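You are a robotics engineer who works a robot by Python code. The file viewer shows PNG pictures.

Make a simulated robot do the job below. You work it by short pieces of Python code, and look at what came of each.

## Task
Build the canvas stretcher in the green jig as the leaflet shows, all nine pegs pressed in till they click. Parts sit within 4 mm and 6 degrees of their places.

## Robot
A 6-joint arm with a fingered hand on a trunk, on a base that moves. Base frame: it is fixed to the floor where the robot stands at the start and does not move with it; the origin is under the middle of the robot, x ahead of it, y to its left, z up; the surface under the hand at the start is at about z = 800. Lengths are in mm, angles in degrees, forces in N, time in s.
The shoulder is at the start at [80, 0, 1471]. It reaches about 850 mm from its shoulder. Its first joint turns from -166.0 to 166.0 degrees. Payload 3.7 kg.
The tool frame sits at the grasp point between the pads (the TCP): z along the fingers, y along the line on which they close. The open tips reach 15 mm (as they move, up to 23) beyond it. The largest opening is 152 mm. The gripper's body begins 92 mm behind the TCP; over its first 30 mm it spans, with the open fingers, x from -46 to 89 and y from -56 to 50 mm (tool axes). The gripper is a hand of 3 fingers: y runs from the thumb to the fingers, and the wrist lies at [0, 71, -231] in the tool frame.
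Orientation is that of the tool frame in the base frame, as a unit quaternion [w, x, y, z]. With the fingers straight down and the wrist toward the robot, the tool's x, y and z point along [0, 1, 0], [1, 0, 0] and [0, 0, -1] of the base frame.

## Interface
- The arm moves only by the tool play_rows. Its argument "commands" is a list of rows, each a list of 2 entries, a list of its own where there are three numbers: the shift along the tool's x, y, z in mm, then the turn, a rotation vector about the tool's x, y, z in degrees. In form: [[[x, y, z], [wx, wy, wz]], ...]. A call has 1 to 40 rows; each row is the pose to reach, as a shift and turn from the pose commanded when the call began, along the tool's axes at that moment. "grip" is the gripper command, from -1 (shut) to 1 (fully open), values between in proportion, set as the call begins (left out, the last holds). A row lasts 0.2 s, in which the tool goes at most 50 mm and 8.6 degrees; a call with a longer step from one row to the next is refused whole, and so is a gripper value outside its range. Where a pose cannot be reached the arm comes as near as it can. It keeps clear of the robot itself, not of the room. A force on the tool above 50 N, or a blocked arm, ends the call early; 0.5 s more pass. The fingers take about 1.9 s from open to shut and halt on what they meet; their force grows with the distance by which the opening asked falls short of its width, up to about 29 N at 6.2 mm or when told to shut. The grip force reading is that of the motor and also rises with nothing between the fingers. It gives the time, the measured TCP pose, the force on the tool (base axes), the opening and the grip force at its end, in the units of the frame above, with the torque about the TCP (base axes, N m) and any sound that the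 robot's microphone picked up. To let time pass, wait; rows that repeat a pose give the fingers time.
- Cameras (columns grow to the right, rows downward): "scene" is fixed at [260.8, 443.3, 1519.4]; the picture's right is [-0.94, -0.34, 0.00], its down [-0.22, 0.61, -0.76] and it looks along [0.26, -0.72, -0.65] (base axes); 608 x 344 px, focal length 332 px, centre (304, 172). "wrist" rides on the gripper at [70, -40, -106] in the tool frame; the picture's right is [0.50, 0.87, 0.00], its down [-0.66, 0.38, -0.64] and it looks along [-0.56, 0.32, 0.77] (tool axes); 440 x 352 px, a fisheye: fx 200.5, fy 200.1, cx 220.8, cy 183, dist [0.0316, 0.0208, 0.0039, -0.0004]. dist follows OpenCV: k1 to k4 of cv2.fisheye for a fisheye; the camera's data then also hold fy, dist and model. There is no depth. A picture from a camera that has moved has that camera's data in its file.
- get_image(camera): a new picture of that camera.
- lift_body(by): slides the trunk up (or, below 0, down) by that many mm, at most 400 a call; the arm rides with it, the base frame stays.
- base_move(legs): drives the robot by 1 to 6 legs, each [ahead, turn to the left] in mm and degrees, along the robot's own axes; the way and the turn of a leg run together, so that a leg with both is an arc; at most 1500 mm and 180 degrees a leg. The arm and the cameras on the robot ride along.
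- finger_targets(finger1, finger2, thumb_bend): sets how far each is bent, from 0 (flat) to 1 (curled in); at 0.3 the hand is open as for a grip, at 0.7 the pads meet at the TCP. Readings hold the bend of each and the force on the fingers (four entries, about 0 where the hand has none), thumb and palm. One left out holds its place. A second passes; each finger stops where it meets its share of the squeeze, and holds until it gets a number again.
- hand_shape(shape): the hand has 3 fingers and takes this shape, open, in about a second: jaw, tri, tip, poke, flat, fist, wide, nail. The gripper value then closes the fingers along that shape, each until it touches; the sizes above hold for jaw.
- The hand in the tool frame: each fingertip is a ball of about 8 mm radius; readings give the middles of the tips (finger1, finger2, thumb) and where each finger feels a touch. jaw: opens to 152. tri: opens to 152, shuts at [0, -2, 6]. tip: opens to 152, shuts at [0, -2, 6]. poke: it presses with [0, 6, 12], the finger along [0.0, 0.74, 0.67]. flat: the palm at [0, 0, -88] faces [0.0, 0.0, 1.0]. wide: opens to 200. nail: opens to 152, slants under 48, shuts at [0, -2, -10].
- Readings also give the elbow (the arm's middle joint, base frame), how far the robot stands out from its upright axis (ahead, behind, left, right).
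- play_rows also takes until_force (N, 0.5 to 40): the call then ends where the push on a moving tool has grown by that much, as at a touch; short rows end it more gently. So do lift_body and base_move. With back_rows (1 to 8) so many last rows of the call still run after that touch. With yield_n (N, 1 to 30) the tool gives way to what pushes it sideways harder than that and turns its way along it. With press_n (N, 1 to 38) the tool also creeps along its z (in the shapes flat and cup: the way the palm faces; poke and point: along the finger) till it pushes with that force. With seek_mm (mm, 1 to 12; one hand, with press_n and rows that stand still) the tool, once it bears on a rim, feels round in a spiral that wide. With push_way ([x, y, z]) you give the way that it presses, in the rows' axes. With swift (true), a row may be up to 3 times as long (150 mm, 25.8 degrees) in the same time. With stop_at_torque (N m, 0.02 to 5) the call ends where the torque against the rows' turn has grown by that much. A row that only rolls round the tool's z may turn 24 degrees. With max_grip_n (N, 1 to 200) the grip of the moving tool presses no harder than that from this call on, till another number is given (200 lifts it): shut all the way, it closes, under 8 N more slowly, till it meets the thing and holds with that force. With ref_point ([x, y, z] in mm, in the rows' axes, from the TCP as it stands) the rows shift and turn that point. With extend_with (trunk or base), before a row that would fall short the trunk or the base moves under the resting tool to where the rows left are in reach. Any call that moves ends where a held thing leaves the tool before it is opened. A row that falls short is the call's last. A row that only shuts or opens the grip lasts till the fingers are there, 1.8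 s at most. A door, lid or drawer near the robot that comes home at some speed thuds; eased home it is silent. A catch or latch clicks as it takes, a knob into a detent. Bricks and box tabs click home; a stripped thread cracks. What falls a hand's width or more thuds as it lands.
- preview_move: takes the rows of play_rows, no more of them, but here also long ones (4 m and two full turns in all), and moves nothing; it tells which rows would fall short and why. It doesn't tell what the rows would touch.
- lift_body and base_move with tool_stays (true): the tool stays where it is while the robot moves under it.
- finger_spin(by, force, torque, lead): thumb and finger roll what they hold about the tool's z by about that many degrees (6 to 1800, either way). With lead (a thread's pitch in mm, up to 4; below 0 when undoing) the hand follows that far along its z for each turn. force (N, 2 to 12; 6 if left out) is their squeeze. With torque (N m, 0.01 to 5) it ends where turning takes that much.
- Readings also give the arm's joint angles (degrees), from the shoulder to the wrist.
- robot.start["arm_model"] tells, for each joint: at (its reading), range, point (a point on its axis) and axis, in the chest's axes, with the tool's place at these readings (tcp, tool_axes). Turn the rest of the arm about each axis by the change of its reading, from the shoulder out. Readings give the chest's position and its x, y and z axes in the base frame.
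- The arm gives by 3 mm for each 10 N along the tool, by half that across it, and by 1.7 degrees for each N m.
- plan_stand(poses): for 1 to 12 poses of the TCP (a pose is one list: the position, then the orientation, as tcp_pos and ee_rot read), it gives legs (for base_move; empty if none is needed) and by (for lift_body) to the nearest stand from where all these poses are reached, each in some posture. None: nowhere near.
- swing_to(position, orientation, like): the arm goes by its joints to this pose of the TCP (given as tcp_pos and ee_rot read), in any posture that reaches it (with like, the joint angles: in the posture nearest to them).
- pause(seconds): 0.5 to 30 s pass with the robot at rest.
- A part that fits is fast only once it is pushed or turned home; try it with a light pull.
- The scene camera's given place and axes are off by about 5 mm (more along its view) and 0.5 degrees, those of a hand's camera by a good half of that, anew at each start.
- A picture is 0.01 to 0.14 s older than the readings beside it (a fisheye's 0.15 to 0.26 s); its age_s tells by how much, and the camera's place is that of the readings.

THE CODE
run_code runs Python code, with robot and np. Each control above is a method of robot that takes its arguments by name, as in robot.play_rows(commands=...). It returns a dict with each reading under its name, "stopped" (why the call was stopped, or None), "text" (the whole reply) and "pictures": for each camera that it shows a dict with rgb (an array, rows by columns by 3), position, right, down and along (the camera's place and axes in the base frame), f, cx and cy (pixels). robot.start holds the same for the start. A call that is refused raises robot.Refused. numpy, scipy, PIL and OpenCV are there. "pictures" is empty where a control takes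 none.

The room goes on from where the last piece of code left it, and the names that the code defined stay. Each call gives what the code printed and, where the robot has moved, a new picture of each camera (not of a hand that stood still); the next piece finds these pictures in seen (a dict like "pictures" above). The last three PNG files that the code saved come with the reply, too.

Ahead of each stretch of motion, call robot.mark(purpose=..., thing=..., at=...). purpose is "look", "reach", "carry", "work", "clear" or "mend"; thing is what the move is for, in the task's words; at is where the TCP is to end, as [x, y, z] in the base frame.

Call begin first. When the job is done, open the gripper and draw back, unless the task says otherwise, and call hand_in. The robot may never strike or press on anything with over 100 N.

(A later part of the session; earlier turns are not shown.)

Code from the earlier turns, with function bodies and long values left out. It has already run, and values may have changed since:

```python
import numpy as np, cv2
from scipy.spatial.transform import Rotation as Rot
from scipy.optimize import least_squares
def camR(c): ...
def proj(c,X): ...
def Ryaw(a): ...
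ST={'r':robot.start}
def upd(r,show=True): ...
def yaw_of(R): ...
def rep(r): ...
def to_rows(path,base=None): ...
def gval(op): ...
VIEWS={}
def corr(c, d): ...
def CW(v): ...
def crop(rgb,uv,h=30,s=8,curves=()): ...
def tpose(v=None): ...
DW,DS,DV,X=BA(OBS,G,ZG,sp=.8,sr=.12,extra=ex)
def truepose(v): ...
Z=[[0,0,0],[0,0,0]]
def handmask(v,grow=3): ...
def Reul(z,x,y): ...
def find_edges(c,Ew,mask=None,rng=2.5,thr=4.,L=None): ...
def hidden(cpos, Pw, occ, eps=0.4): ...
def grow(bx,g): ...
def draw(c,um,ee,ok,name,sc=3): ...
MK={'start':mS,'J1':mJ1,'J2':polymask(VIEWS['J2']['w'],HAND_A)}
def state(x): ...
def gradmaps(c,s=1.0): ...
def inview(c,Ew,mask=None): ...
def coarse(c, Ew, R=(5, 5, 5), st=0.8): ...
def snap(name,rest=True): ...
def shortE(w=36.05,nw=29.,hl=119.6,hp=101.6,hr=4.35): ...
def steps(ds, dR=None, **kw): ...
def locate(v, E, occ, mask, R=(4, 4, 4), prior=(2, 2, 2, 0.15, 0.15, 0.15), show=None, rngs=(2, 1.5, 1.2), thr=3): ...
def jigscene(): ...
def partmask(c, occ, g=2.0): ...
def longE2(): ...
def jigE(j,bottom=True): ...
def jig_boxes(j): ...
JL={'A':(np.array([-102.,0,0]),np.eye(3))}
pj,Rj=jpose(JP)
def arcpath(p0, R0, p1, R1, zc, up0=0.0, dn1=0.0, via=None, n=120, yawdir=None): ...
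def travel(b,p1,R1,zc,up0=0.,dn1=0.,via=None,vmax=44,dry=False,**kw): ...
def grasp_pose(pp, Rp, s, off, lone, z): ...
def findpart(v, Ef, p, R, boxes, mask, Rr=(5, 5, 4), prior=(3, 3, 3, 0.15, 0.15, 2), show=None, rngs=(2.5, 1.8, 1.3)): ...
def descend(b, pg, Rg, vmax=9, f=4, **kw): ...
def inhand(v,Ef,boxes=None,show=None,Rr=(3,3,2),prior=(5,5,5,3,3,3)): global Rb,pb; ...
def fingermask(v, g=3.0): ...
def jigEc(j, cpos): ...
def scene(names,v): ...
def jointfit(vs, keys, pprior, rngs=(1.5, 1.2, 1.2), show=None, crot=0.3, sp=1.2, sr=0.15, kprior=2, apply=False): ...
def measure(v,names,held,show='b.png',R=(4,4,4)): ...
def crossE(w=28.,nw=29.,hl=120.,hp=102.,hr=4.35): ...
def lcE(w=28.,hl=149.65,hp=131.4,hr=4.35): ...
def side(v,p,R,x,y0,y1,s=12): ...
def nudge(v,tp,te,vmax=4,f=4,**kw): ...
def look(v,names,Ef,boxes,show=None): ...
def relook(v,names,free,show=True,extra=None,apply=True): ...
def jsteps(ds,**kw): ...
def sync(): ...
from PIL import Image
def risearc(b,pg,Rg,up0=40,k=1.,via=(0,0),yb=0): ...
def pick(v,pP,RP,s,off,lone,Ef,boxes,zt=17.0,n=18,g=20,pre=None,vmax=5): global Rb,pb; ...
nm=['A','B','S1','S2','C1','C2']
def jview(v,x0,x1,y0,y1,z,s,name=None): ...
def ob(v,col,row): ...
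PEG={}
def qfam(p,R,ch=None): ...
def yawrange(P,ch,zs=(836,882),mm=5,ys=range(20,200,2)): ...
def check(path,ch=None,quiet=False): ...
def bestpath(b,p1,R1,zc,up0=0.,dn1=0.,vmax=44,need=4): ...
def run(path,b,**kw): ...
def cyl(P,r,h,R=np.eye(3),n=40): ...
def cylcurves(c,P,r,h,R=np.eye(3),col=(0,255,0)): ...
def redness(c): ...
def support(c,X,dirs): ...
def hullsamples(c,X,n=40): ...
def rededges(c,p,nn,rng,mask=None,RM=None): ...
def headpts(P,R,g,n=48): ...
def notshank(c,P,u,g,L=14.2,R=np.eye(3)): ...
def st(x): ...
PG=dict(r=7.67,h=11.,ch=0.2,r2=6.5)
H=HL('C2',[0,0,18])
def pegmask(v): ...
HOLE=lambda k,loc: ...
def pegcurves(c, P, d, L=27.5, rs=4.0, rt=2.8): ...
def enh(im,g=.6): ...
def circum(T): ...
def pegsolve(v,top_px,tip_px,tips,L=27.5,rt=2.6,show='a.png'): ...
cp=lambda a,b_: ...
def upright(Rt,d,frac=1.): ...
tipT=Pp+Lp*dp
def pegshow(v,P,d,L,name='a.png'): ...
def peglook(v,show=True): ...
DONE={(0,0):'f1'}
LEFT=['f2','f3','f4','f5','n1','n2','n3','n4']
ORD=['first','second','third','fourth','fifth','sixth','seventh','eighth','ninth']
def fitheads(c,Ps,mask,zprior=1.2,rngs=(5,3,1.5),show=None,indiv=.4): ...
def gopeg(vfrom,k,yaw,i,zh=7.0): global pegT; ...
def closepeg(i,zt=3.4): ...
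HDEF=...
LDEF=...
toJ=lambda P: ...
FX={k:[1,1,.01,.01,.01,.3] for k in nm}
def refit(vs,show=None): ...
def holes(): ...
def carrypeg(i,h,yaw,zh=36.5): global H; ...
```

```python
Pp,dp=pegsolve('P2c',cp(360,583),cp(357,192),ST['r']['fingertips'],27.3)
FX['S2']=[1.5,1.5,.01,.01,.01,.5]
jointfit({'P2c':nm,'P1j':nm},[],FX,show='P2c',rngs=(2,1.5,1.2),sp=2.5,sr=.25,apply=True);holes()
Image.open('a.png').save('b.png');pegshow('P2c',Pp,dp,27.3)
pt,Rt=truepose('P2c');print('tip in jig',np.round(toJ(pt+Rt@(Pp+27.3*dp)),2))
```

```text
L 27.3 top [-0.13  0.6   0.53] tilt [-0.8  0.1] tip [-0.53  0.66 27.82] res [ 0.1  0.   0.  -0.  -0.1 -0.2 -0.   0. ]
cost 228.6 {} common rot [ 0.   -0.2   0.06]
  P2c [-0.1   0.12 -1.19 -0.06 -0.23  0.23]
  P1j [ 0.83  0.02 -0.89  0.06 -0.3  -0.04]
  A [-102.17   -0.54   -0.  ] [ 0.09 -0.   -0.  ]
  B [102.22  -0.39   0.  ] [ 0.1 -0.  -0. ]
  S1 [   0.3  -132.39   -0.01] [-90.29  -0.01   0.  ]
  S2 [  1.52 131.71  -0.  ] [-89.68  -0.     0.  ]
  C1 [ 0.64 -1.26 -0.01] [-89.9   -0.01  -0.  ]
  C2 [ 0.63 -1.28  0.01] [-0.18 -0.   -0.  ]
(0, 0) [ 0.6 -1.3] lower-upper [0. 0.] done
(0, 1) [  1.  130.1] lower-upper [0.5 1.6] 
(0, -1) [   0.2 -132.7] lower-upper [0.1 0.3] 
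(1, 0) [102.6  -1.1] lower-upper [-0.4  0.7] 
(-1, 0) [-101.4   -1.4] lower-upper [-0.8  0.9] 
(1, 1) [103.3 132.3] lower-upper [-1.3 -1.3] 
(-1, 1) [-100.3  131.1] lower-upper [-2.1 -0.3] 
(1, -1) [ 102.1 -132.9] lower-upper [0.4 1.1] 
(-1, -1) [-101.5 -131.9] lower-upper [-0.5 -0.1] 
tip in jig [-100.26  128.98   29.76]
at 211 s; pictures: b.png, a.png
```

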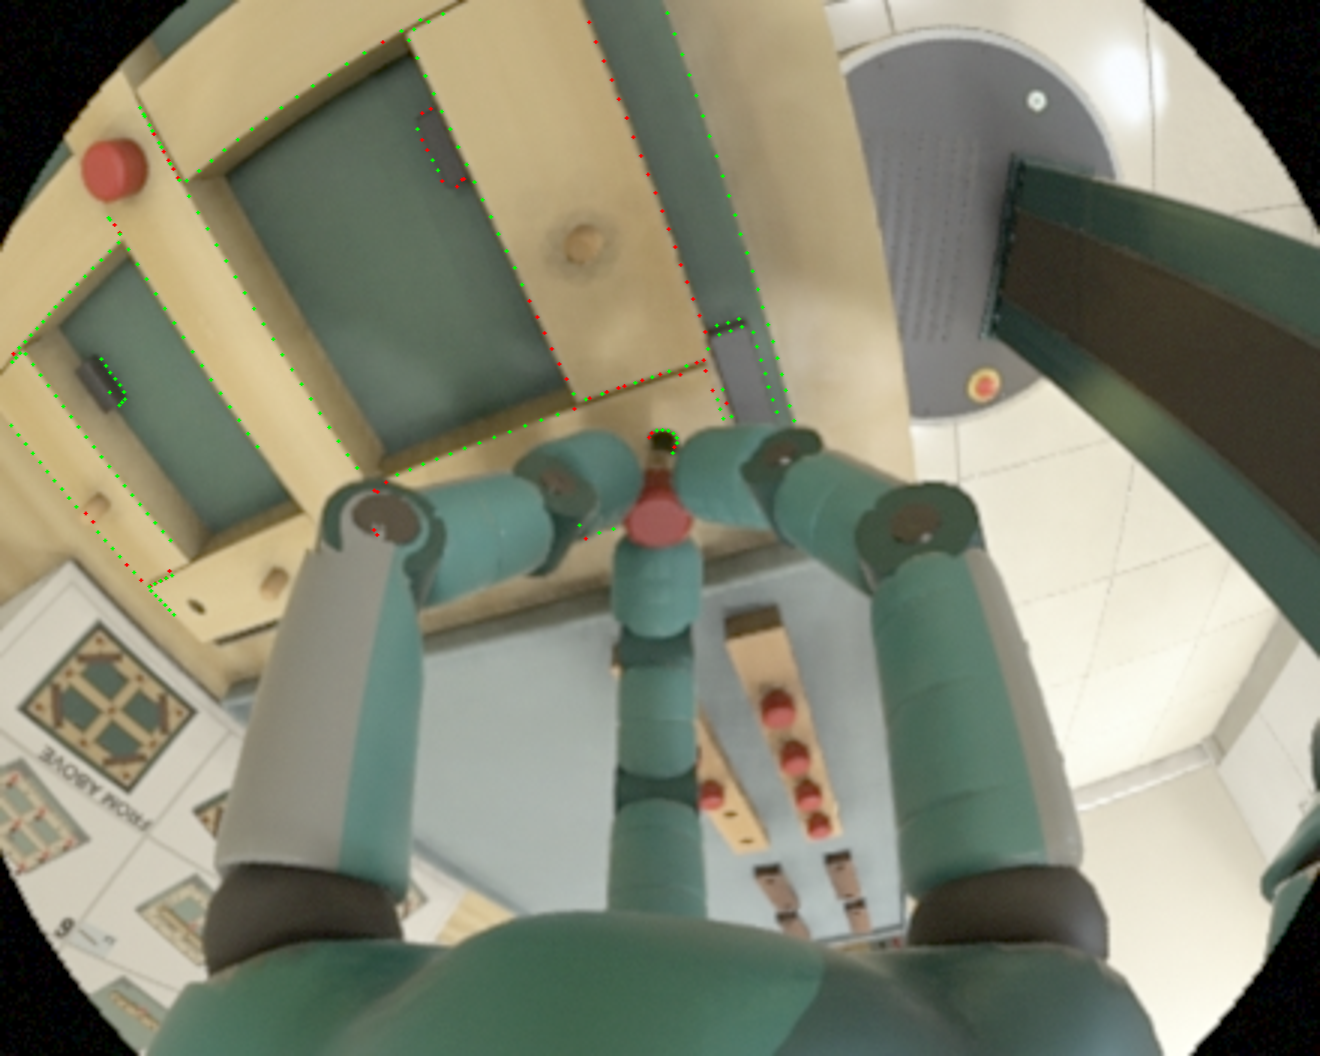

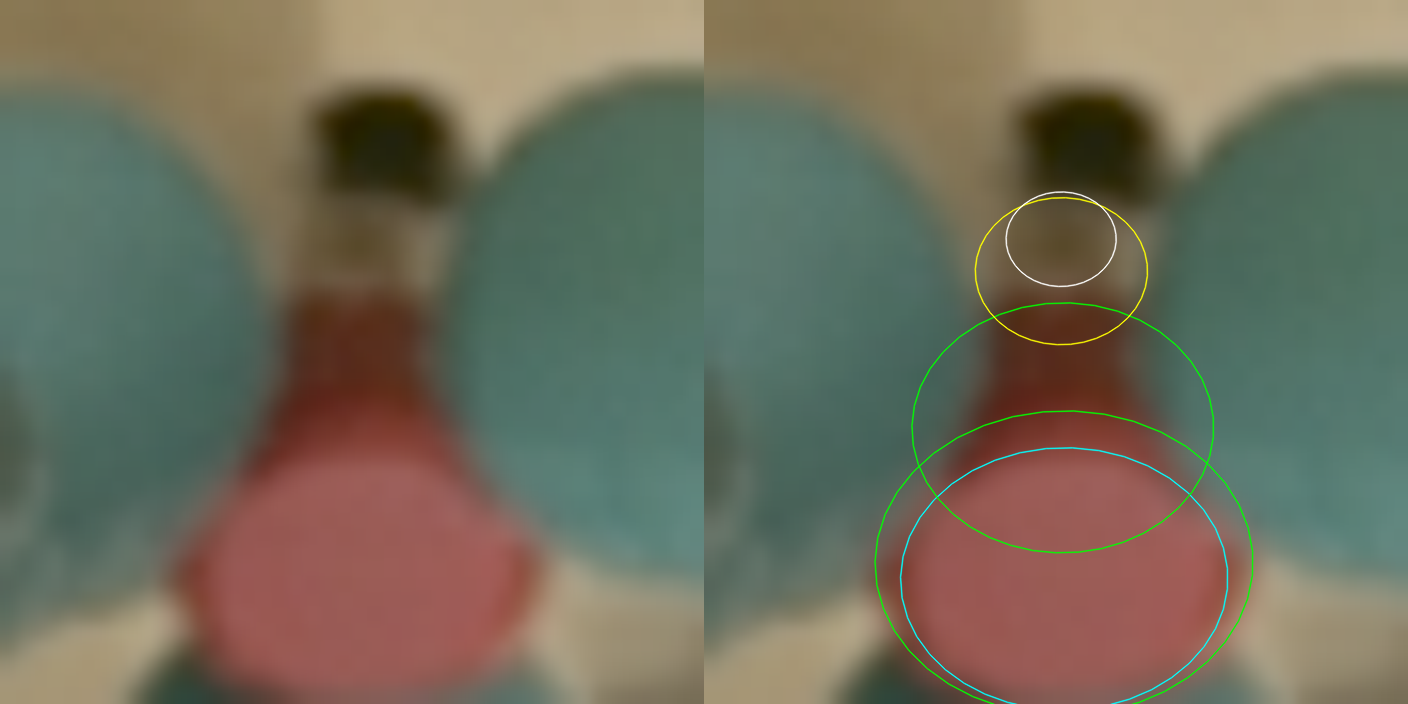

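```python
Lp=27.3
def pegnear(i,h,zz=3.):
    global H,tipT
    v='P%dc'%(i+1);pt,Rt=truepose(v);H=HOLE(*HDEF[h]);tipT=Pp+Lp*dp
    R1=upright(Rt,dp,.9) if np.degrees(np.linalg.norm((Rt@dp)[:2]))>2 else Rt
    p1=H+[0,0,zz]-R1@tipT;print('move',np.round(p1-pt,1))
    r=descend((pt,Rt),p1,R1,vmax=4,f=2.5)
    return peglook('P%dd'%(i+1))
pt,Rt=pegnear(1,(-1,1))
```

```text
move [ 0.1  2.2 -8.7]
t=211.6 stop=None p=[ 415.7 -523.3  868. ] yaw=128.18 zax=[ 0.04 -0.47] F=[-0.4, 0.7, 0.2] M=[-0.01, 0.03, 0.0] open=12.3 gf=11.5 ff=[10.2, 10.1, 0.0, 0.0, 9.8, 0.0] tips=[[12.1, 7.3, 6.3], [-12.5, 7.0, 6.2], [-0.4, -13.1, 5.1]] q=[1.3, -4.3, 0.0, 136.1, -19.7, -95.4, -157.7] ch=[83.3, -357.8, 1293.2]
   >> touch: [[6.0, 5.4, 6.1], [-8.0, 4.3, 6.7], [0.7, -7.3, 5.8]]
   >> joints allow a turn about the tool's z of: [40.0, -10.0]
   cam-derived [ 416.7 -521.4  868.6] 128.31 [ 0.03 -0.4 ]
t=212.1 stop=None p=[ 415.7 -523.1  868. ] yaw=128.18 zax=[ 0.04 -0.47] F=[0.6, 1.2, 0.4] M=[0.01, 0.01, 0.01] open=12.3 gf=12.0 ff=[10.1, 10.1, 0.0, 0.0, 9.8, 0.0] tips=[[12.1, 7.3, 6.3], [-12.5, 7.0, 6.2], [-0.4, -13.1, 5.1]] q=[1.3, -4.3, 0.0, 136.1, -19.7, -95.4, -157.6] ch=[83.3, -357.8, 1293.2]
   >> mean force: [0.0, 0.07, 0.28]
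   >> touch: [[6.3, 4.8, 6.0], [-8.3, 4.4, 6.5], [1.0, -7.1, 5.3]]
P2d located [ 416.9 -522.9  870.1] 128.25 [ 0.09 -0.21] d [-0.68 -0.64 -2.09 -0.21 -0.03  0.08] n 317 inl 0.73
tip in jig [-100.07  131.62   20.64] hole [-100.28  131.14   18.01]
fingertips z [42.1, 42.2, 43.4]
at 212 s; pictures: scene, wrist, a.png
```

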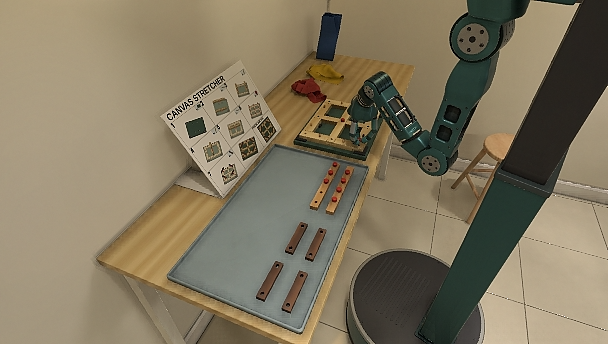

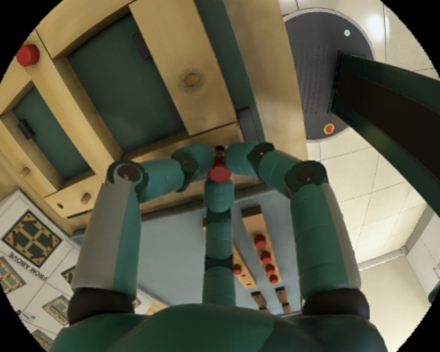

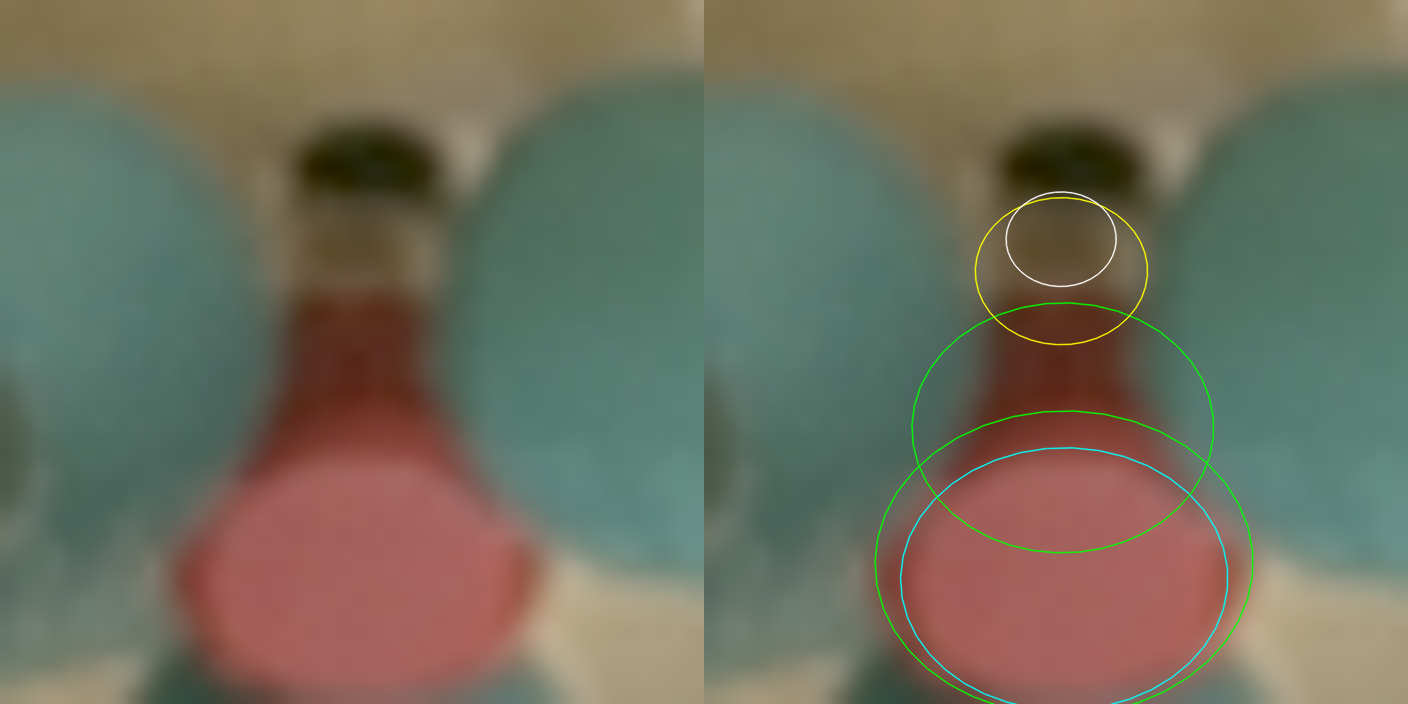

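```python
def pegin(i,h,pt,Rt,frac=.9,f=6):
    tp=toJ(pt+Rt@tipT);U=toJ(HOLE(*HDEF[h]));Lo=toJ(HOLE(*LDEF[h]));d1=(U-tp)[:2];d2=d1+frac*(Lo-U)[:2]
    ds=[]
    for z,s in((18.6,0),(16.5,0),(14.5,0),(13,.4),(11.5,.9),(9.5,1),(7.5,1),(5.5,1),(3.5,1)):
        if z<tp[2]-.3: ds.append(np.r_[d1+(d2-d1)*s,z-tp[2]])
    robot.mark(purpose='work',thing=ORD[i]+' red peg',at=[float(x) for x in H+[0,0,25]])
    r=jsteps(ds,until_force=f)
    return peglook('P%de'%(i+1))
pt,Rt=pegin(1,(-1,1),pt,Rt)
```

```text
t=214.8 stop=stopped in row 9: the force on the tool changed by as much as was asked; the commanded pose now lies on the row's line, as far along as the tool got p=[ 414.3 -522.5  854.4] yaw=128.17 zax=[ 0.4  -0.47] F=[0.9, 0.5, 1.3] M=[-0.04, -0.06, 0.0] open=12.4 gf=12.3 ff=[10.6, 10.7, 0.1, 0.0, 10.8, 0.0] tips=[[12.1, 7.3, 6.3], [-12.5, 7.0, 6.2], [-0.4, -13.1, 5.1]] q=[1.6, -6.1, 0.0, 134.4, -19.4, -91.8, -156.4] ch=[83.1, -357.8, 1293.1]
   >> touch: [[6.0, 4.9, 5.6], [-7.7, 3.9, 6.2], [0.9, -6.0, 4.6]]
   >> joints allow a turn about the tool's z of: [40.0, -10.0]
   >> stopped in row 9: the force on the tool changed by as much as was asked; the commanded pose now lies on the row's line, as far along as the tool got
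   cam-derived [ 414.3 -523.1  854.7] 128.14 [ 0.45 -0.42]
t=215.3 stop=None p=[ 414.3 -522.5  854.4] yaw=128.17 zax=[ 0.4  -0.47] F=[0.7, -0.8, 0.8] M=[-0.01, 0.0, -0.03] open=12.4 gf=12.2 ff=[10.5, 10.6, 0.1, 0.0, 10.8, 0.0] tips=[[12.1, 7.3, 6.3], [-12.5, 7.0, 6.2], [-0.4, -13.1, 5.1]] q=[1.6, -6.1, 0.0, 134.4, -19.4, -91.8, -156.4] ch=[83.2, -357.8, 1293.2]
   >> mean force: [0.41, -0.79, 0.76]
   >> touch: [[6.2, 4.7, 5.6], [-7.4, 4.0, 6.1], [0.9, -7.1, 5.4]]
P2e located [ 415.7 -523.2  856.8] 128.24 [ 0.31 -0.18] d [-1.63  1.27 -1.39 -0.18  0.19  0.05] n 271 inl 0.80
tip in jig [-101.16  131.3     7.4 ] hole [-100.28  131.14   18.01]
fingertips z [28.9, 29.0, 30.2]
at 215 s; pictures: scene, wrist, a.png
```

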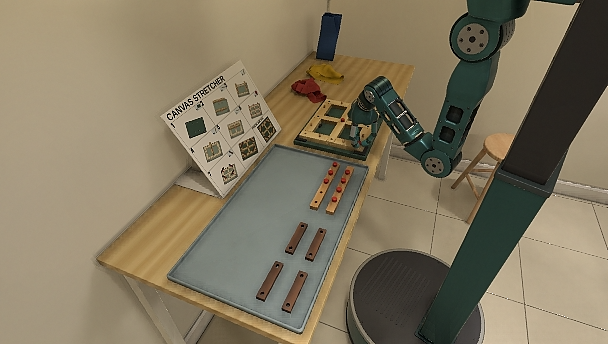

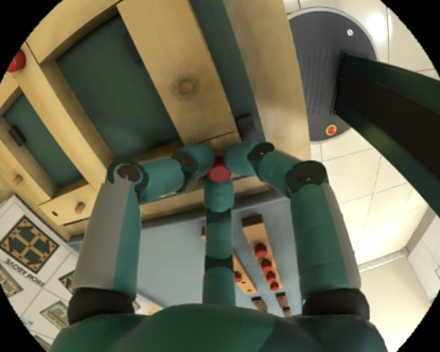

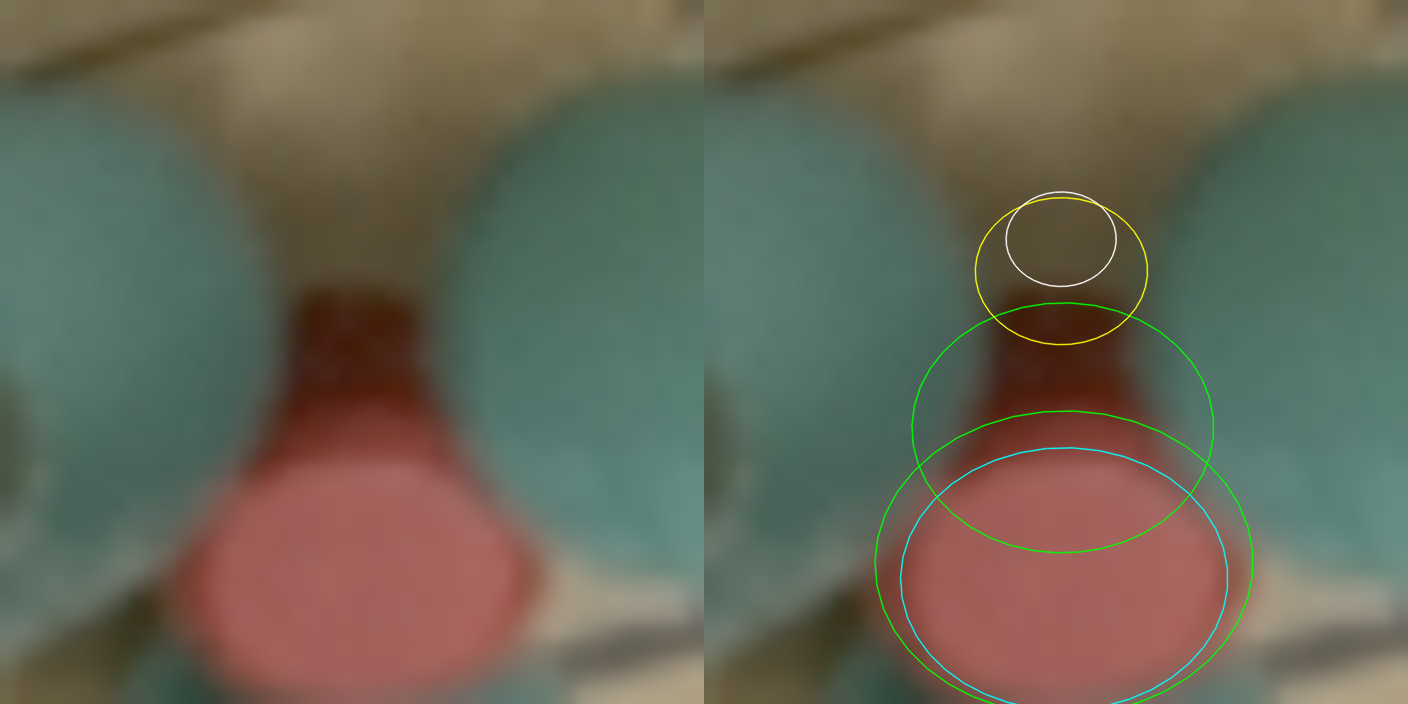

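```python
def pegpress(i,h,pt,Rt,F=20):
    top=pt+Rt@Pp;tp=pt+Rt@tipT;p1=np.r_[(top[:2]+tp[:2])/2,top[2]+17.5];R1=Ryaw(yaw_of(Rt))
    path=[(pt,Rt)]+[(pt+(p1-pt)*[s**1.5,s**1.5,s],Rt@Rot.from_rotvec(Rot.from_matrix(Rt.T@R1).as_rotvec()*s).as_matrix()) for s in(.45,1.)]
    rows=to_rows(path,(pt,Rt));rows[0]=Z
    r=upd(robot.play_rows(commands=rows,grip=gval(23),max_grip_n=200),False)
    D=toJ(p1)[2]-43.4+11
    rows=[Z]+[[[0,0,float(z)],[0,0,0]] for z in np.linspace(3,D,int(D/2.5))]
    r=upd(robot.play_rows(commands=rows,grip=-1,until_force=F));heard=r.get('heard')
    v='P%df'%(i+1);snap(v);DV[v]=np.zeros(6);MK[v]=fingermask(v)&pegmask(v);pt,Rt=locate(v,*scene(nm,v),MK[v],prior=(2,2,2,.25,.25,.25))
    print('heard',heard,'tcp in jig',np.round(toJ(pt),2),'force',ST['r'].get('mean force'))
    if heard: DONE[h]=i
    return heard
pegpress(1,(-1,1),pt,Rt)
```

```text
t=220.1 stop=stopped in row 8: the force on the tool changed by as much as was asked; the commanded pose now lies on the row's line, as far along as the tool got p=[ 414.7 -523.5  864.3] yaw=128.43 zax=[-0.22 -0.08] F=[1.2, -0.7, 2.4] M=[-0.01, 0.0, -0.01] open=0.1 gf=28.9 ff=[0.0, 0.0, 0.0, 0.0, 0.0, 0.0] tips=[[4.5, 3.0, 6.2], [-5.3, 3.1, 5.7], [1.3, -6.5, 5.8]] q=[1.7, -4.6, 0.0, 135.5, -19.3, -94.9, -157.6] ch=[83.0, -357.5, 1292.9]
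   >> joints allow a turn about the tool's z of: [40.0, -10.0]
   >> heard: snap
   >> stopped in row 8: the force on the tool changed by as much as was asked; the commanded pose now lies on the row's line, as far along as the tool got
P2f located [ 415.6 -523.1  866.2] 128.18 [-0.21 -0.06] d [-0.67  0.6  -1.51 -0.13  0.07  0.12] n 289 inl 0.75
heard snap tcp in jig [-101.37  130.61   44.55] force [0.67, -0.58, 3.38]
at 221 s; pictures: scene, wrist
```

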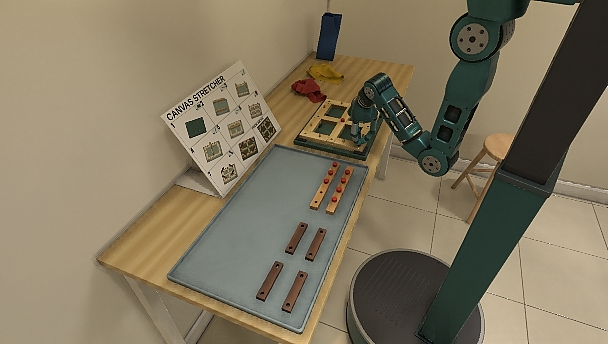

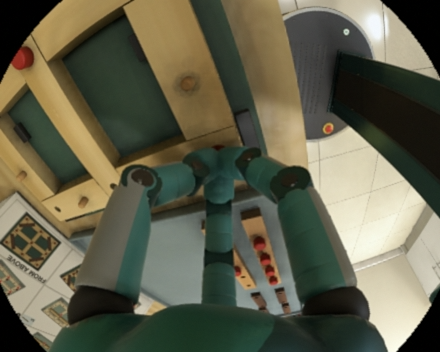

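```python
FX['S2']=[1,1,.01,.01,.01,.3];refit(['P2f']);holes()
gopeg('P2f','f3',147,2)
```

```text
cost 61.6 {} common rot [-0.09 -0.12 -0.07]
  P2f [ 0.34 -0.07  0.2  -0.15 -0.2  -0.12]
  A [-102.07   -0.54    0.  ] [-0.01  0.   -0.  ]
  B [101.72  -0.41   0.  ] [ 0.09 -0.   -0.  ]
  S1 [   0.3  -132.39   -0.01] [-90.29  -0.01   0.  ]
  S2 [  1.25 131.73  -0.  ] [-89.48  -0.01   0.  ]
  C1 [ 0.1  -0.06 -0.01] [-90.13  -0.01  -0.  ]
  C2 [-0.3  -1.28  0.01] [-0.11 -0.   -0.  ]
(0, 0) [-0.3 -1.3] lower-upper [0.4 1.2] done
(0, 1) [ -0.  130.1] lower-upper [1.3 1.6] 
(0, -1) [  -0.5 -132.7] lower-upper [0.8 0.3] 
(1, 0) [102.1  -0.3] lower-upper [-0.4 -0.1] 
(-1, 0) [-101.9    0.2] lower-upper [-0.2 -0.7] 
(1, 1) [103.  132.7] lower-upper [-1.5 -1.7] 
(-1, 1) [-100.5  130.8] lower-upper [-1.5  0.1] done
(1, -1) [ 102.1 -132.9] lower-upper [-0.2  1.1] 
(-1, -1) [-101.5 -131.9] lower-upper [-0.6 -0.1] 
rows 8 margin 8.6 reach 354.7 bulge 0
t=222.6 stop=None p=[ 470.  -309.8  841. ] yaw=146.82 zax=[-0.01  0.26] F=[-0.3, 0.6, -0.7] M=[0.01, 0.0, 0.0] open=30.9 gf=0.1 ff=[0.1, 0.1, 0.0, 0.1, 0.0, 0.1] tips=[[20.4, 12.2, 5.8], [-20.5, 12.3, 6.2], [-0.1, -23.9, 6.0]] q=[-43.5, 0.8, 0.0, 123.6, -32.8, -98.2, -135.3] ch=[83.2, -357.8, 1293.2]
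   >> joints allow a turn about the tool's z of: [30.0, -30.0]
t=223.1 stop=None p=[ 469.9 -309.9  840.9] yaw=146.87 zax=[-0.05  0.1 ] F=[0.6, 0.6, -0.2] M=[0.0, 0.0, -0.01] open=30.9 gf=0.1 ff=[0.0, 0.0, 0.0, 0.1, 0.1, 0.0] tips=[[20.4, 12.2, 5.8], [-20.5, 12.3, 6.2], [-0.1, -23.9, 6.0]] q=[-43.5, 0.8, 0.0, 123.6, -32.9, -98.3, -135.4] ch=[83.3, -357.8, 1293.2]
   >> mean force: [-0.02, 0.0, -0.46]
shift [ 0.1   0.22 -0.99] each [ 0.1 -0.1  0.2 -0.  -0.1  0.1 -0.1  0. ] n [40, 40, 40, 35] rms 0.54
['f3', 'f4', 'n1', 'n2'] peg top in tool [ 0.92 -0.93  6.75]
at 223 s; pictures: scene, wrist, a.png
```

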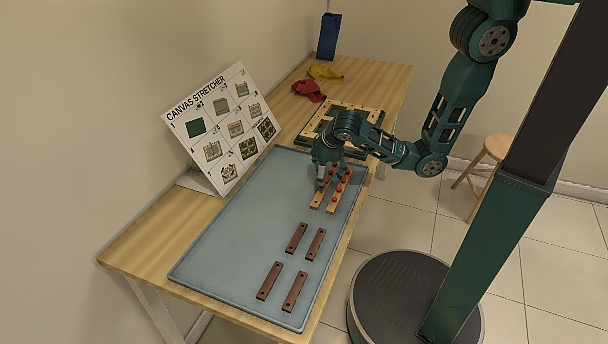

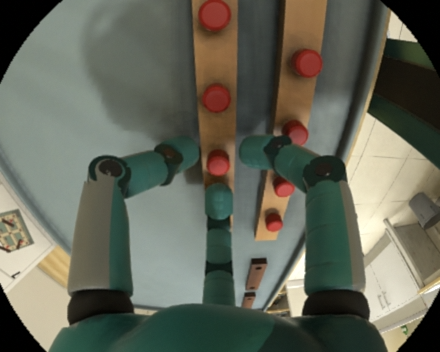

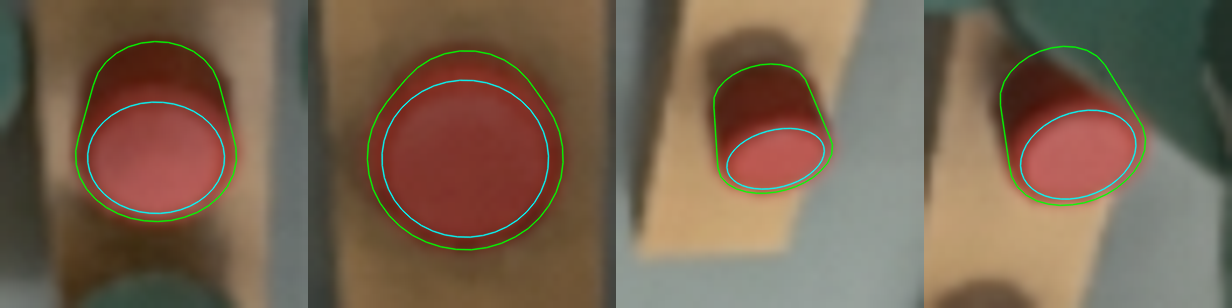

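```python
JL['C1']=(np.array([0.4,-1.0,0]),Reul(-89.95,0,0));JL['C2']=(np.array([0.3,-1.1,0]),Reul(-0.15,0,0));JL['B']=(np.array([102.2,-0.3,0]),Reul(0.09,0,0));sync()
ok=closepeg(2)
if ok:
    LEFT.remove('f3');carrypeg(2,(1,1),138)
    jointfit({'P3c':nm},[],FX,show='P3c',rngs=(2,1.5,1.2),sp=2.5,sr=.25,apply=True);holes()
    Image.open('a.png').save('b.png');pegshow('P3c',Pp,dp,27.3)
```

```text
t=224.8 stop=None p=[ 470.6 -311.8  836.9] yaw=146.82 zax=[-0.05  0.1 ] F=[-0.6, 0.4, -1.2] M=[-0.01, 0.03, 0.0] open=13.2 gf=12.0 ff=[10.5, 9.8, 0.1, 0.0, 9.9, 0.0] tips=[[13.0, 6.5, 5.5], [-11.2, 6.3, 4.5], [-0.1, -13.3, 5.8]] q=[-43.3, 0.5, 0.0, 123.1, -32.7, -97.5, -135.1] ch=[83.4, -357.7, 1293.2]
   >> mean force: [0.15, -0.05, 0.02]
   >> touch: [[8.4, 4.7, 5.1], [-5.2, 4.0, 4.9], [0.9, -7.4, 5.5]]
rows 10 margin 8.9 reach 459.9 bulge 0
t=227.2 stop=None p=[ 619.  -530.3  875.2] yaw=138.05 zax=[-0.16 -0.2 ] F=[-0.3, 0.5, 1.2] M=[0.03, -0.04, 0.01] open=13.2 gf=11.9 ff=[10.5, 9.6, 0.1, 0.0, 9.8, 0.0] tips=[[13.0, 6.5, 5.5], [-9.8, 6.7, 5.0], [-0.1, -13.3, 5.8]] q=[-6.2, 25.4, 0.0, 95.9, -18.1, -85.3, -156.0] ch=[83.4, -357.5, 1293.2]
   >> touch: [[7.7, 3.7, 4.5], [-5.1, 3.8, 4.9], [0.9, -7.9, 6.1]]
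   >> joints allow a turn about the tool's z of: [70.0, -10.0]
t=227.7 stop=None p=[ 619.2 -529.9  874.8] yaw=138.05 zax=[-0.06 -0.15] F=[-0.1, -0.4, -0.4] M=[0.0, 0.04, 0.01] open=13.2 gf=12.1 ff=[10.5, 9.5, 0.1, 0.0, 9.8, 0.0] tips=[[13.0, 6.5, 5.5], [-9.8, 6.7, 5.0], [-0.1, -13.3, 5.8]] q=[-6.3, 25.3, 0.0, 96.0, -18.2, -85.1, -155.9] ch=[83.4, -357.7, 1293.2]
   >> mean force: [-0.09, 0.16, -0.18]
   >> touch: [[8.2, 3.5, 5.4], [-5.5, 4.4, 4.9], [0.8, -7.8, 6.0]]
P3c located [ 619.5 -528.5  876.8] 138.17 [ 0.11 -0.05] d [ 1.68  0.28 -2.39 -0.28 -0.19 -0.13] n 320 inl 0.76
cost 79.7 {} common rot [-0.22 -0.13 -0.  ]
  P3c [ 1.52 -0.15 -2.52 -0.36 -0.22 -0.  ]
  A [-101.54   -0.41    0.  ] [-0.03  0.   -0.  ]
  B [102.07  -0.36   0.  ] [ 0.01  0.   -0.  ]
  S1 [   0.3  -132.39   -0.01] [-90.29  -0.01   0.  ]
  S2 [  0.59 131.7   -0.  ] [-89.9   -0.01   0.  ]
  C1 [ 0.4 -1.   0. ] [-89.95   0.     0.  ]
  C2 [ 0.76 -1.04 -0.  ] [ 0.14 -0.   -0.  ]
(0, 0) [ 0.8 -1. ] lower-upper [-0.4  0. ] done
(0, 1) [  0.4 130.4] lower-upper [0.2 1.3] 
(0, -1) [   1.1 -132.4] lower-upper [-0.8  0. ] 
(1, 0) [102.4  -0.9] lower-upper [-0.3  0.6] 
(-1, 0) [-101.6   -1.1] lower-upper [0.1 0.7] 
(1, 1) [102.4 131.9] lower-upper [-0.4 -0.8] 
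(-1, 1) [-101.2  131.5] lower-upper [-0.3 -0.5] done
(1, -1) [ 102.1 -132.9] lower-upper [-0.   1.2] 
(-1, -1) [-101.5 -131.9] lower-upper [-0.1  0.1]
at 228 s; pictures: scene, wrist, b.png, a.png
```

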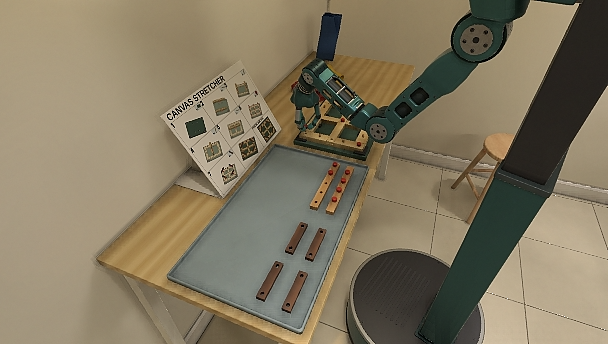

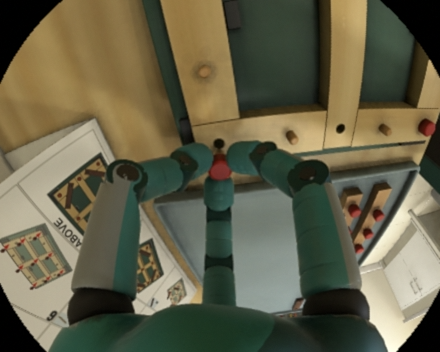

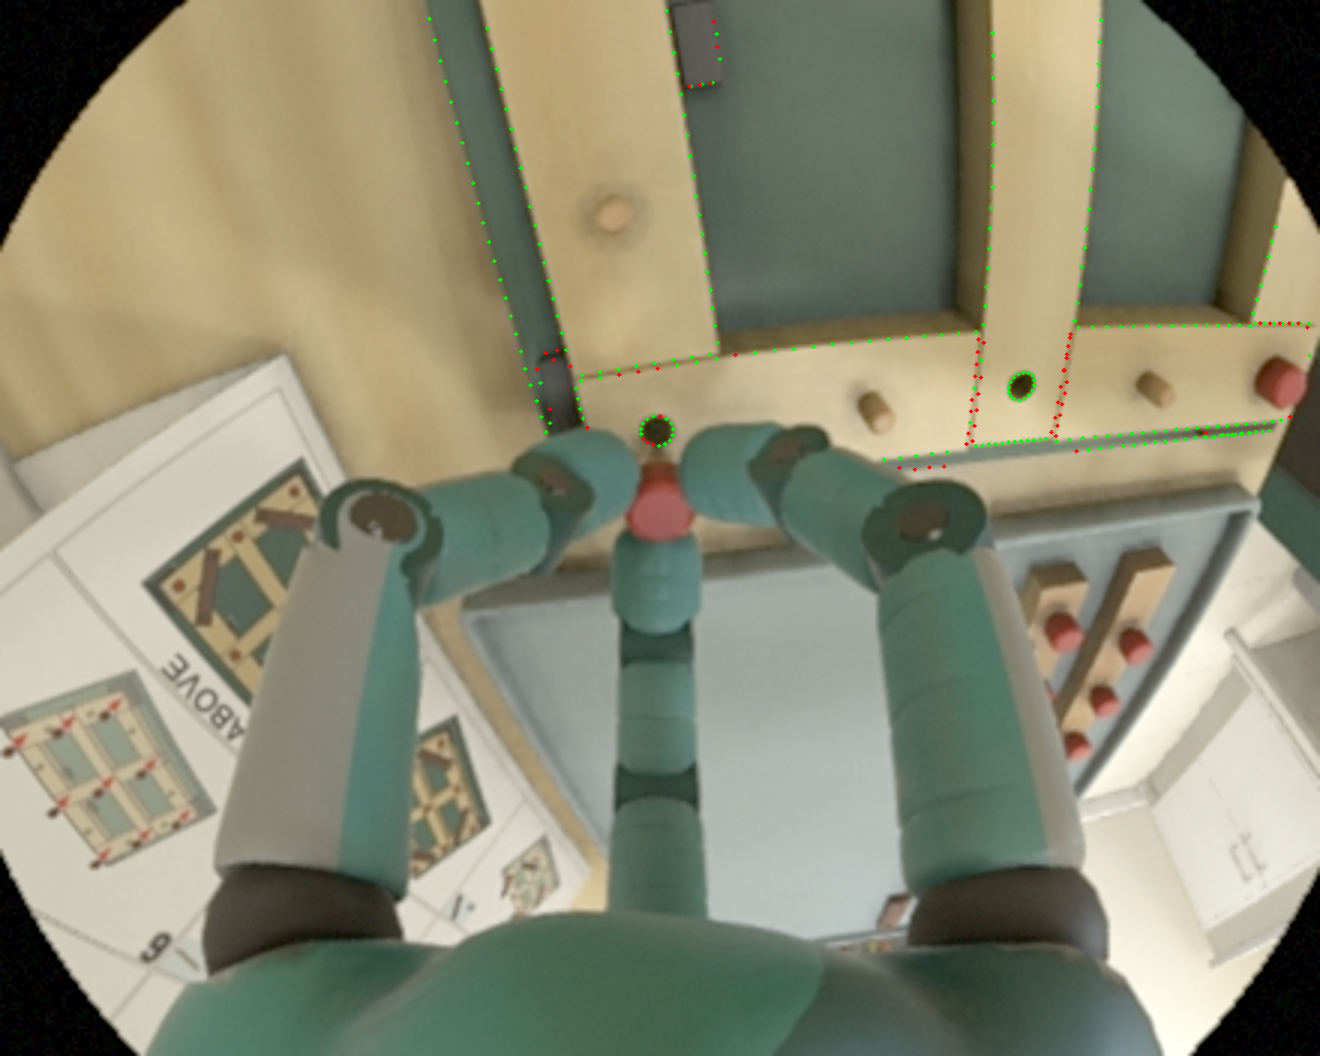

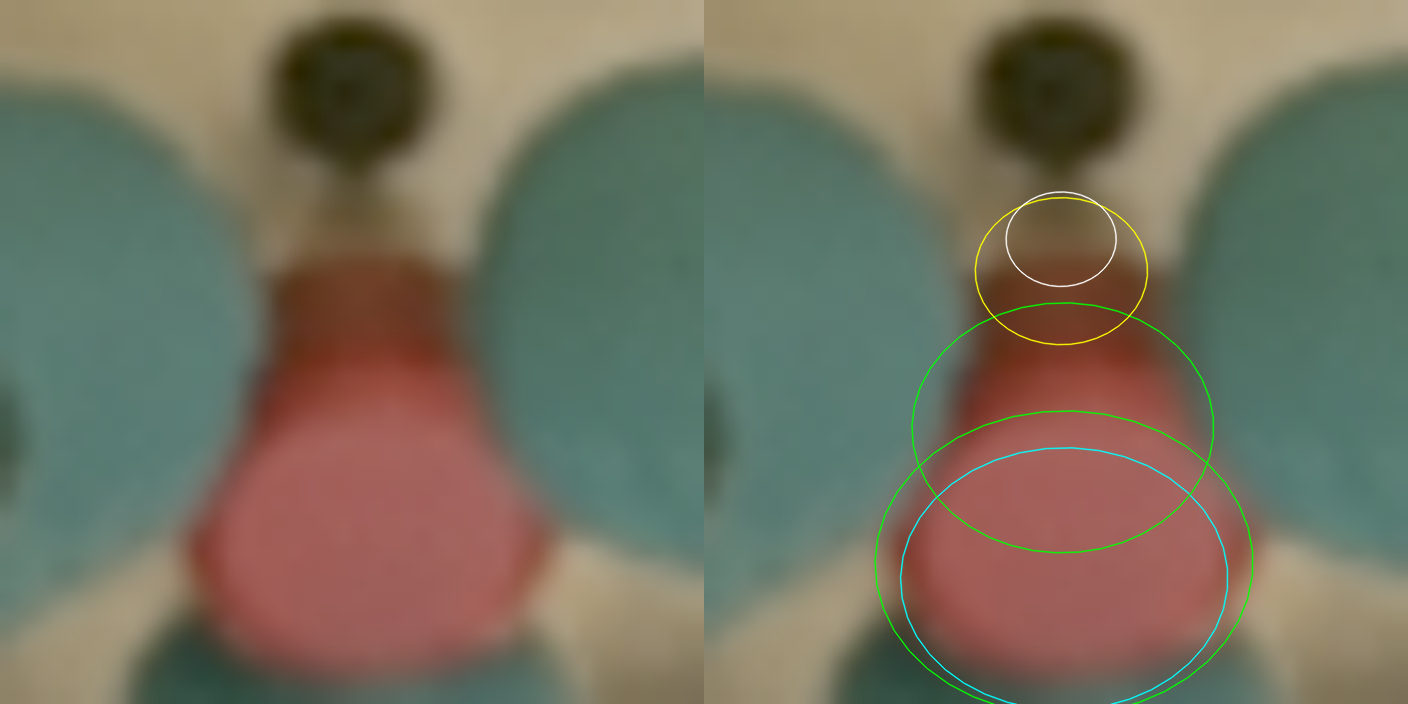

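```python
Pp,dp=pegsolve('P3c',cp(371,538),cp(353,168),ST['r']['fingertips'],27.3,show=None)
pt,Rt=pegnear(2,(1,1))
```

```text
L 27.3 top [ 1.86 -0.05  0.81] tilt [-3.2 -0. ] tip [ 0.34 -0.06 28.07] res [-0.   0.  -0.  -0.   0.1  0.1 -0.2 -0. ]
move [ 0.7 -0.6 -6.1]
t=228.8 stop=None p=[ 621.6 -530.   869.4] yaw=138.05 zax=[-2.15 -2.21] F=[0.1, 0.5, 1.0] M=[0.0, 0.01, 0.0] open=13.2 gf=12.5 ff=[10.3, 9.4, 0.0, 0.1, 9.7, 0.0] tips=[[13.0, 6.5, 5.5], [-11.1, 5.8, 4.9], [-0.1, -13.3, 5.8]] q=[-7.5, 26.0, 0.0, 93.4, -20.9, -84.7, -155.9] ch=[83.3, -357.8, 1293.2]
   >> touch: [[7.6, 4.0, 5.5], [-4.6, 3.7, 4.6], [1.0, -8.2, 5.9]]
   >> joints allow a turn about the tool's z of: [70.0, -10.0]
   cam-derived [ 621.2 -529.5  870.1] 138.08 [-2.09 -2.19]
t=229.3 stop=None p=[ 621.9 -529.9  869.5] yaw=138.05 zax=[-2.   -2.27] F=[-0.2, 0.5, 0.6] M=[0.01, 0.01, 0.0] open=13.2 gf=12.3 ff=[10.4, 9.3, 0.0, 0.0, 9.8, 0.1] tips=[[13.0, 6.5, 5.5], [-11.1, 5.8, 4.9], [-0.1, -13.3, 5.8]] q=[-7.5, 26.0, 0.0, 93.4, -20.9, -84.7, -155.9] ch=[83.3, -357.8, 1293.2]
   >> mean force: [-0.62, 0.02, 0.41]
   >> touch: [[7.6, 3.7, 5.5], [-4.8, 4.4, 5.2], [1.4, -8.1, 5.9]]
P3d located [ 621.5 -529.3  870.2] 138.09 [-2.06 -2.21] d [-0.  0. -0.  0.  0.  0.] n 289 inl 0.58
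tip in jig [103.44 131.88  20.6 ] hole [102.39 131.87  17.98]
fingertips z [43.8, 43.1, 42.8]
at 229 s; pictures: scene, wrist, a.png
```

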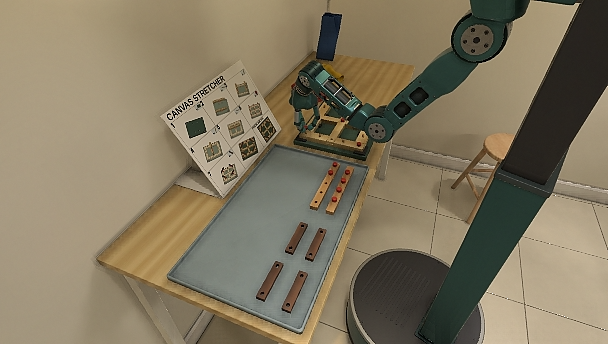

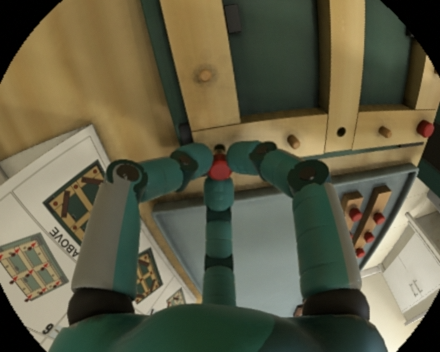

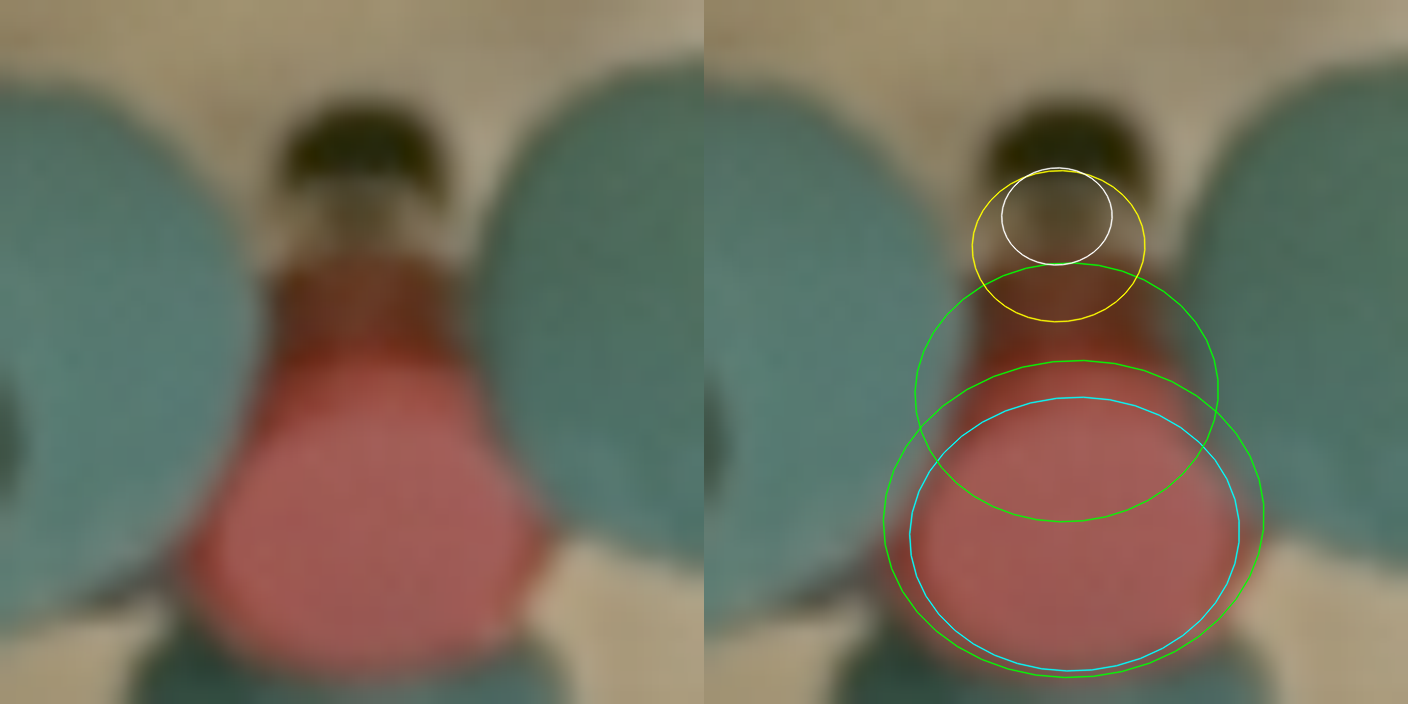

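```python
def locate(v,E,occ,mask,R=(4,4,4),prior=(2,2,2,.15,.15,.15),show=None,rngs=(2,1.5,1.2),thr=3):
    c0=corr(VIEWS[v]['w'],DW);ok=inview(c0,E,mask)&~hidden(c0['position'],E[:,:3],occ)
    d,sc=coarse(c0,E[ok],R);x=np.r_[camR(c0)@(-d),0,0,0]
    if np.linalg.norm(x)<.3: x=np.r_[.3,0,-.3,0,0,0]
    for rng in rngs:
        c=corr(c0,x);u,nn,ok,st=find_edges(c,E,mask,rng,thr);ok&=~hidden(c['position'],E[:,:3],occ)
        f=lambda x:np.r_[((proj(corr(c0,x),E[ok,:3])-u[ok])*nn[ok]).sum(1)/.3,x/np.array(prior)]
        x=least_squares(f,x,loss='soft_l1',f_scale=1.5).x
    DV[v]=x;c=corr(c0,x);um=proj(c,E[:,:3]);e=((um-u)*nn).sum(1)
    if show: draw(c,um,e,ok,show)
    pt,Rt=truepose(v);print(v,'located',np.round(pt,1),round(yaw_of(Rt),2),np.round(np.degrees(Rt[:2,2]),2),'d',np.round(x,2),'n',ok.sum(),'inl %.2f'%(np.abs(e[ok])<.4).mean())
    return pt,Rt
pt,Rt=locate('P3d',*scene(nm,'P3d'),MK['P3d'],prior=(2,2,2,.25,.25,.25))
print('tip in jig',np.round(toJ(pt+Rt@tipT),2),'hole',np.round(toJ(H),2))
```

```text
P3d located [ 620.9 -529.7  871.2] 137.98 [-1.88 -2.18] d [ 0.96  0.1  -1.04 -0.06 -0.2  -0.02] n 310 inl 0.82
tip in jig [103.01 131.54  21.58] hole [102.39 131.87  17.98]
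at 229 s; pictures: none, as the robot has not moved
```

```python
def finish(i,h,pt,Rt):
    pt,Rt=pegin(i,h,pt,Rt);z=toJ(pt+Rt@tipT)[2]
    if z<8.8: return pegpress(i,h,pt,Rt)
    print('not in the lower hole yet',z)
finish(2,(1,1),pt,Rt)
```

```text
t=231.6 stop=None p=[ 619.2 -530.5  853.9] yaw=138.17 zax=[-1.69 -2.39] F=[-0.3, 0.8, 6.1] M=[0.02, -0.01, 0.03] open=13.3 gf=11.9 ff=[11.4, 10.4, 0.0, 0.1, 10.8, 0.0] tips=[[13.1, 6.4, 5.2], [-11.1, 5.8, 4.9], [-0.1, -13.3, 5.8]] q=[-7.4, 25.0, 0.0, 91.6, -20.9, -81.9, -154.9] ch=[83.8, -357.3, 1293.5]
   >> touch: [[8.1, 3.8, 4.3], [-4.8, 3.6, 4.5], [0.3, -8.4, 5.3]]
   >> joints allow a turn about the tool's z of: [80.0, -10.0]
   cam-derived [ 621.5 -530.4  855.7] 138.15 [-1.71 -2.2 ]
t=232.1 stop=None p=[ 619.1 -530.5  853.9] yaw=138.17 zax=[-1.69 -2.39] F=[0.8, 1.2, 5.2] M=[0.01, -0.01, 0.01] open=13.2 gf=11.8 ff=[10.9, 10.1, 0.0, 0.0, 10.7, 0.0] tips=[[13.1, 6.4, 5.2], [-9.4, 6.1, 5.5], [-0.1, -13.3, 5.8]] q=[-7.4, 25.0, 0.0, 91.7, -20.9, -81.9, -154.9] ch=[83.8, -357.3, 1293.5]
   >> mean force: [0.36, 0.28, 5.3]
   >> touch: [[7.6, 3.6, 5.6], [-5.6, 5.4, 4.2], [1.4, -7.6, 5.5]]
P3e located [ 620.2 -530.1  856.4] 138.04 [-1.73 -2.2 ] d [ 1.42  0.48 -0.54  0.01 -0.05  0.09] n 260 inl 0.80
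tip in jig [102.36 131.07   6.82] hole [102.39 131.87  17.98]
fingertips z [30.3, 28.9, 29.1]
t=237.9 stop=stopped in row 8: the force on the tool changed by as much as was asked; the commanded pose now lies on the row's line, as far along as the tool got p=[ 617.8 -531.9  863. ] yaw=138.16 zax=[-0.47 -0.08] F=[-1.7, -0.8, 4.6] M=[0.01, -0.03, 0.0] open=0.0 gf=5.6 ff=[0.0, 0.0, 0.0, 0.0, 0.1, 0.0] tips=[[7.3, 4.2, 6.6], [-5.9, 1.9, 4.7], [-0.1, -7.2, 7.2]] q=[-5.7, 24.8, 0.0, 94.1, -18.0, -83.1, -155.7] ch=[83.4, -357.4, 1292.5]
   >> joints allow a turn about the tool's z of: [70.0, -10.0]
   >> heard: snap
   >> stopped in row 8: the force on the tool changed by as much as was asked; the commanded pose now lies on the row's line, as far along as the tool got
P3f located [ 618.7 -532.8  865.1] 137.87 [-0.18 -0.07] d [ 0.97 -1.02 -0.64 -0.06 -0.23 -0.01] n 274 inl 0.81
heard snap tcp in jig [101.98 129.68  43.48] force [-1.17, -1.04, 4.03]
at 238 s; pictures: scene, wrist, a.png
```

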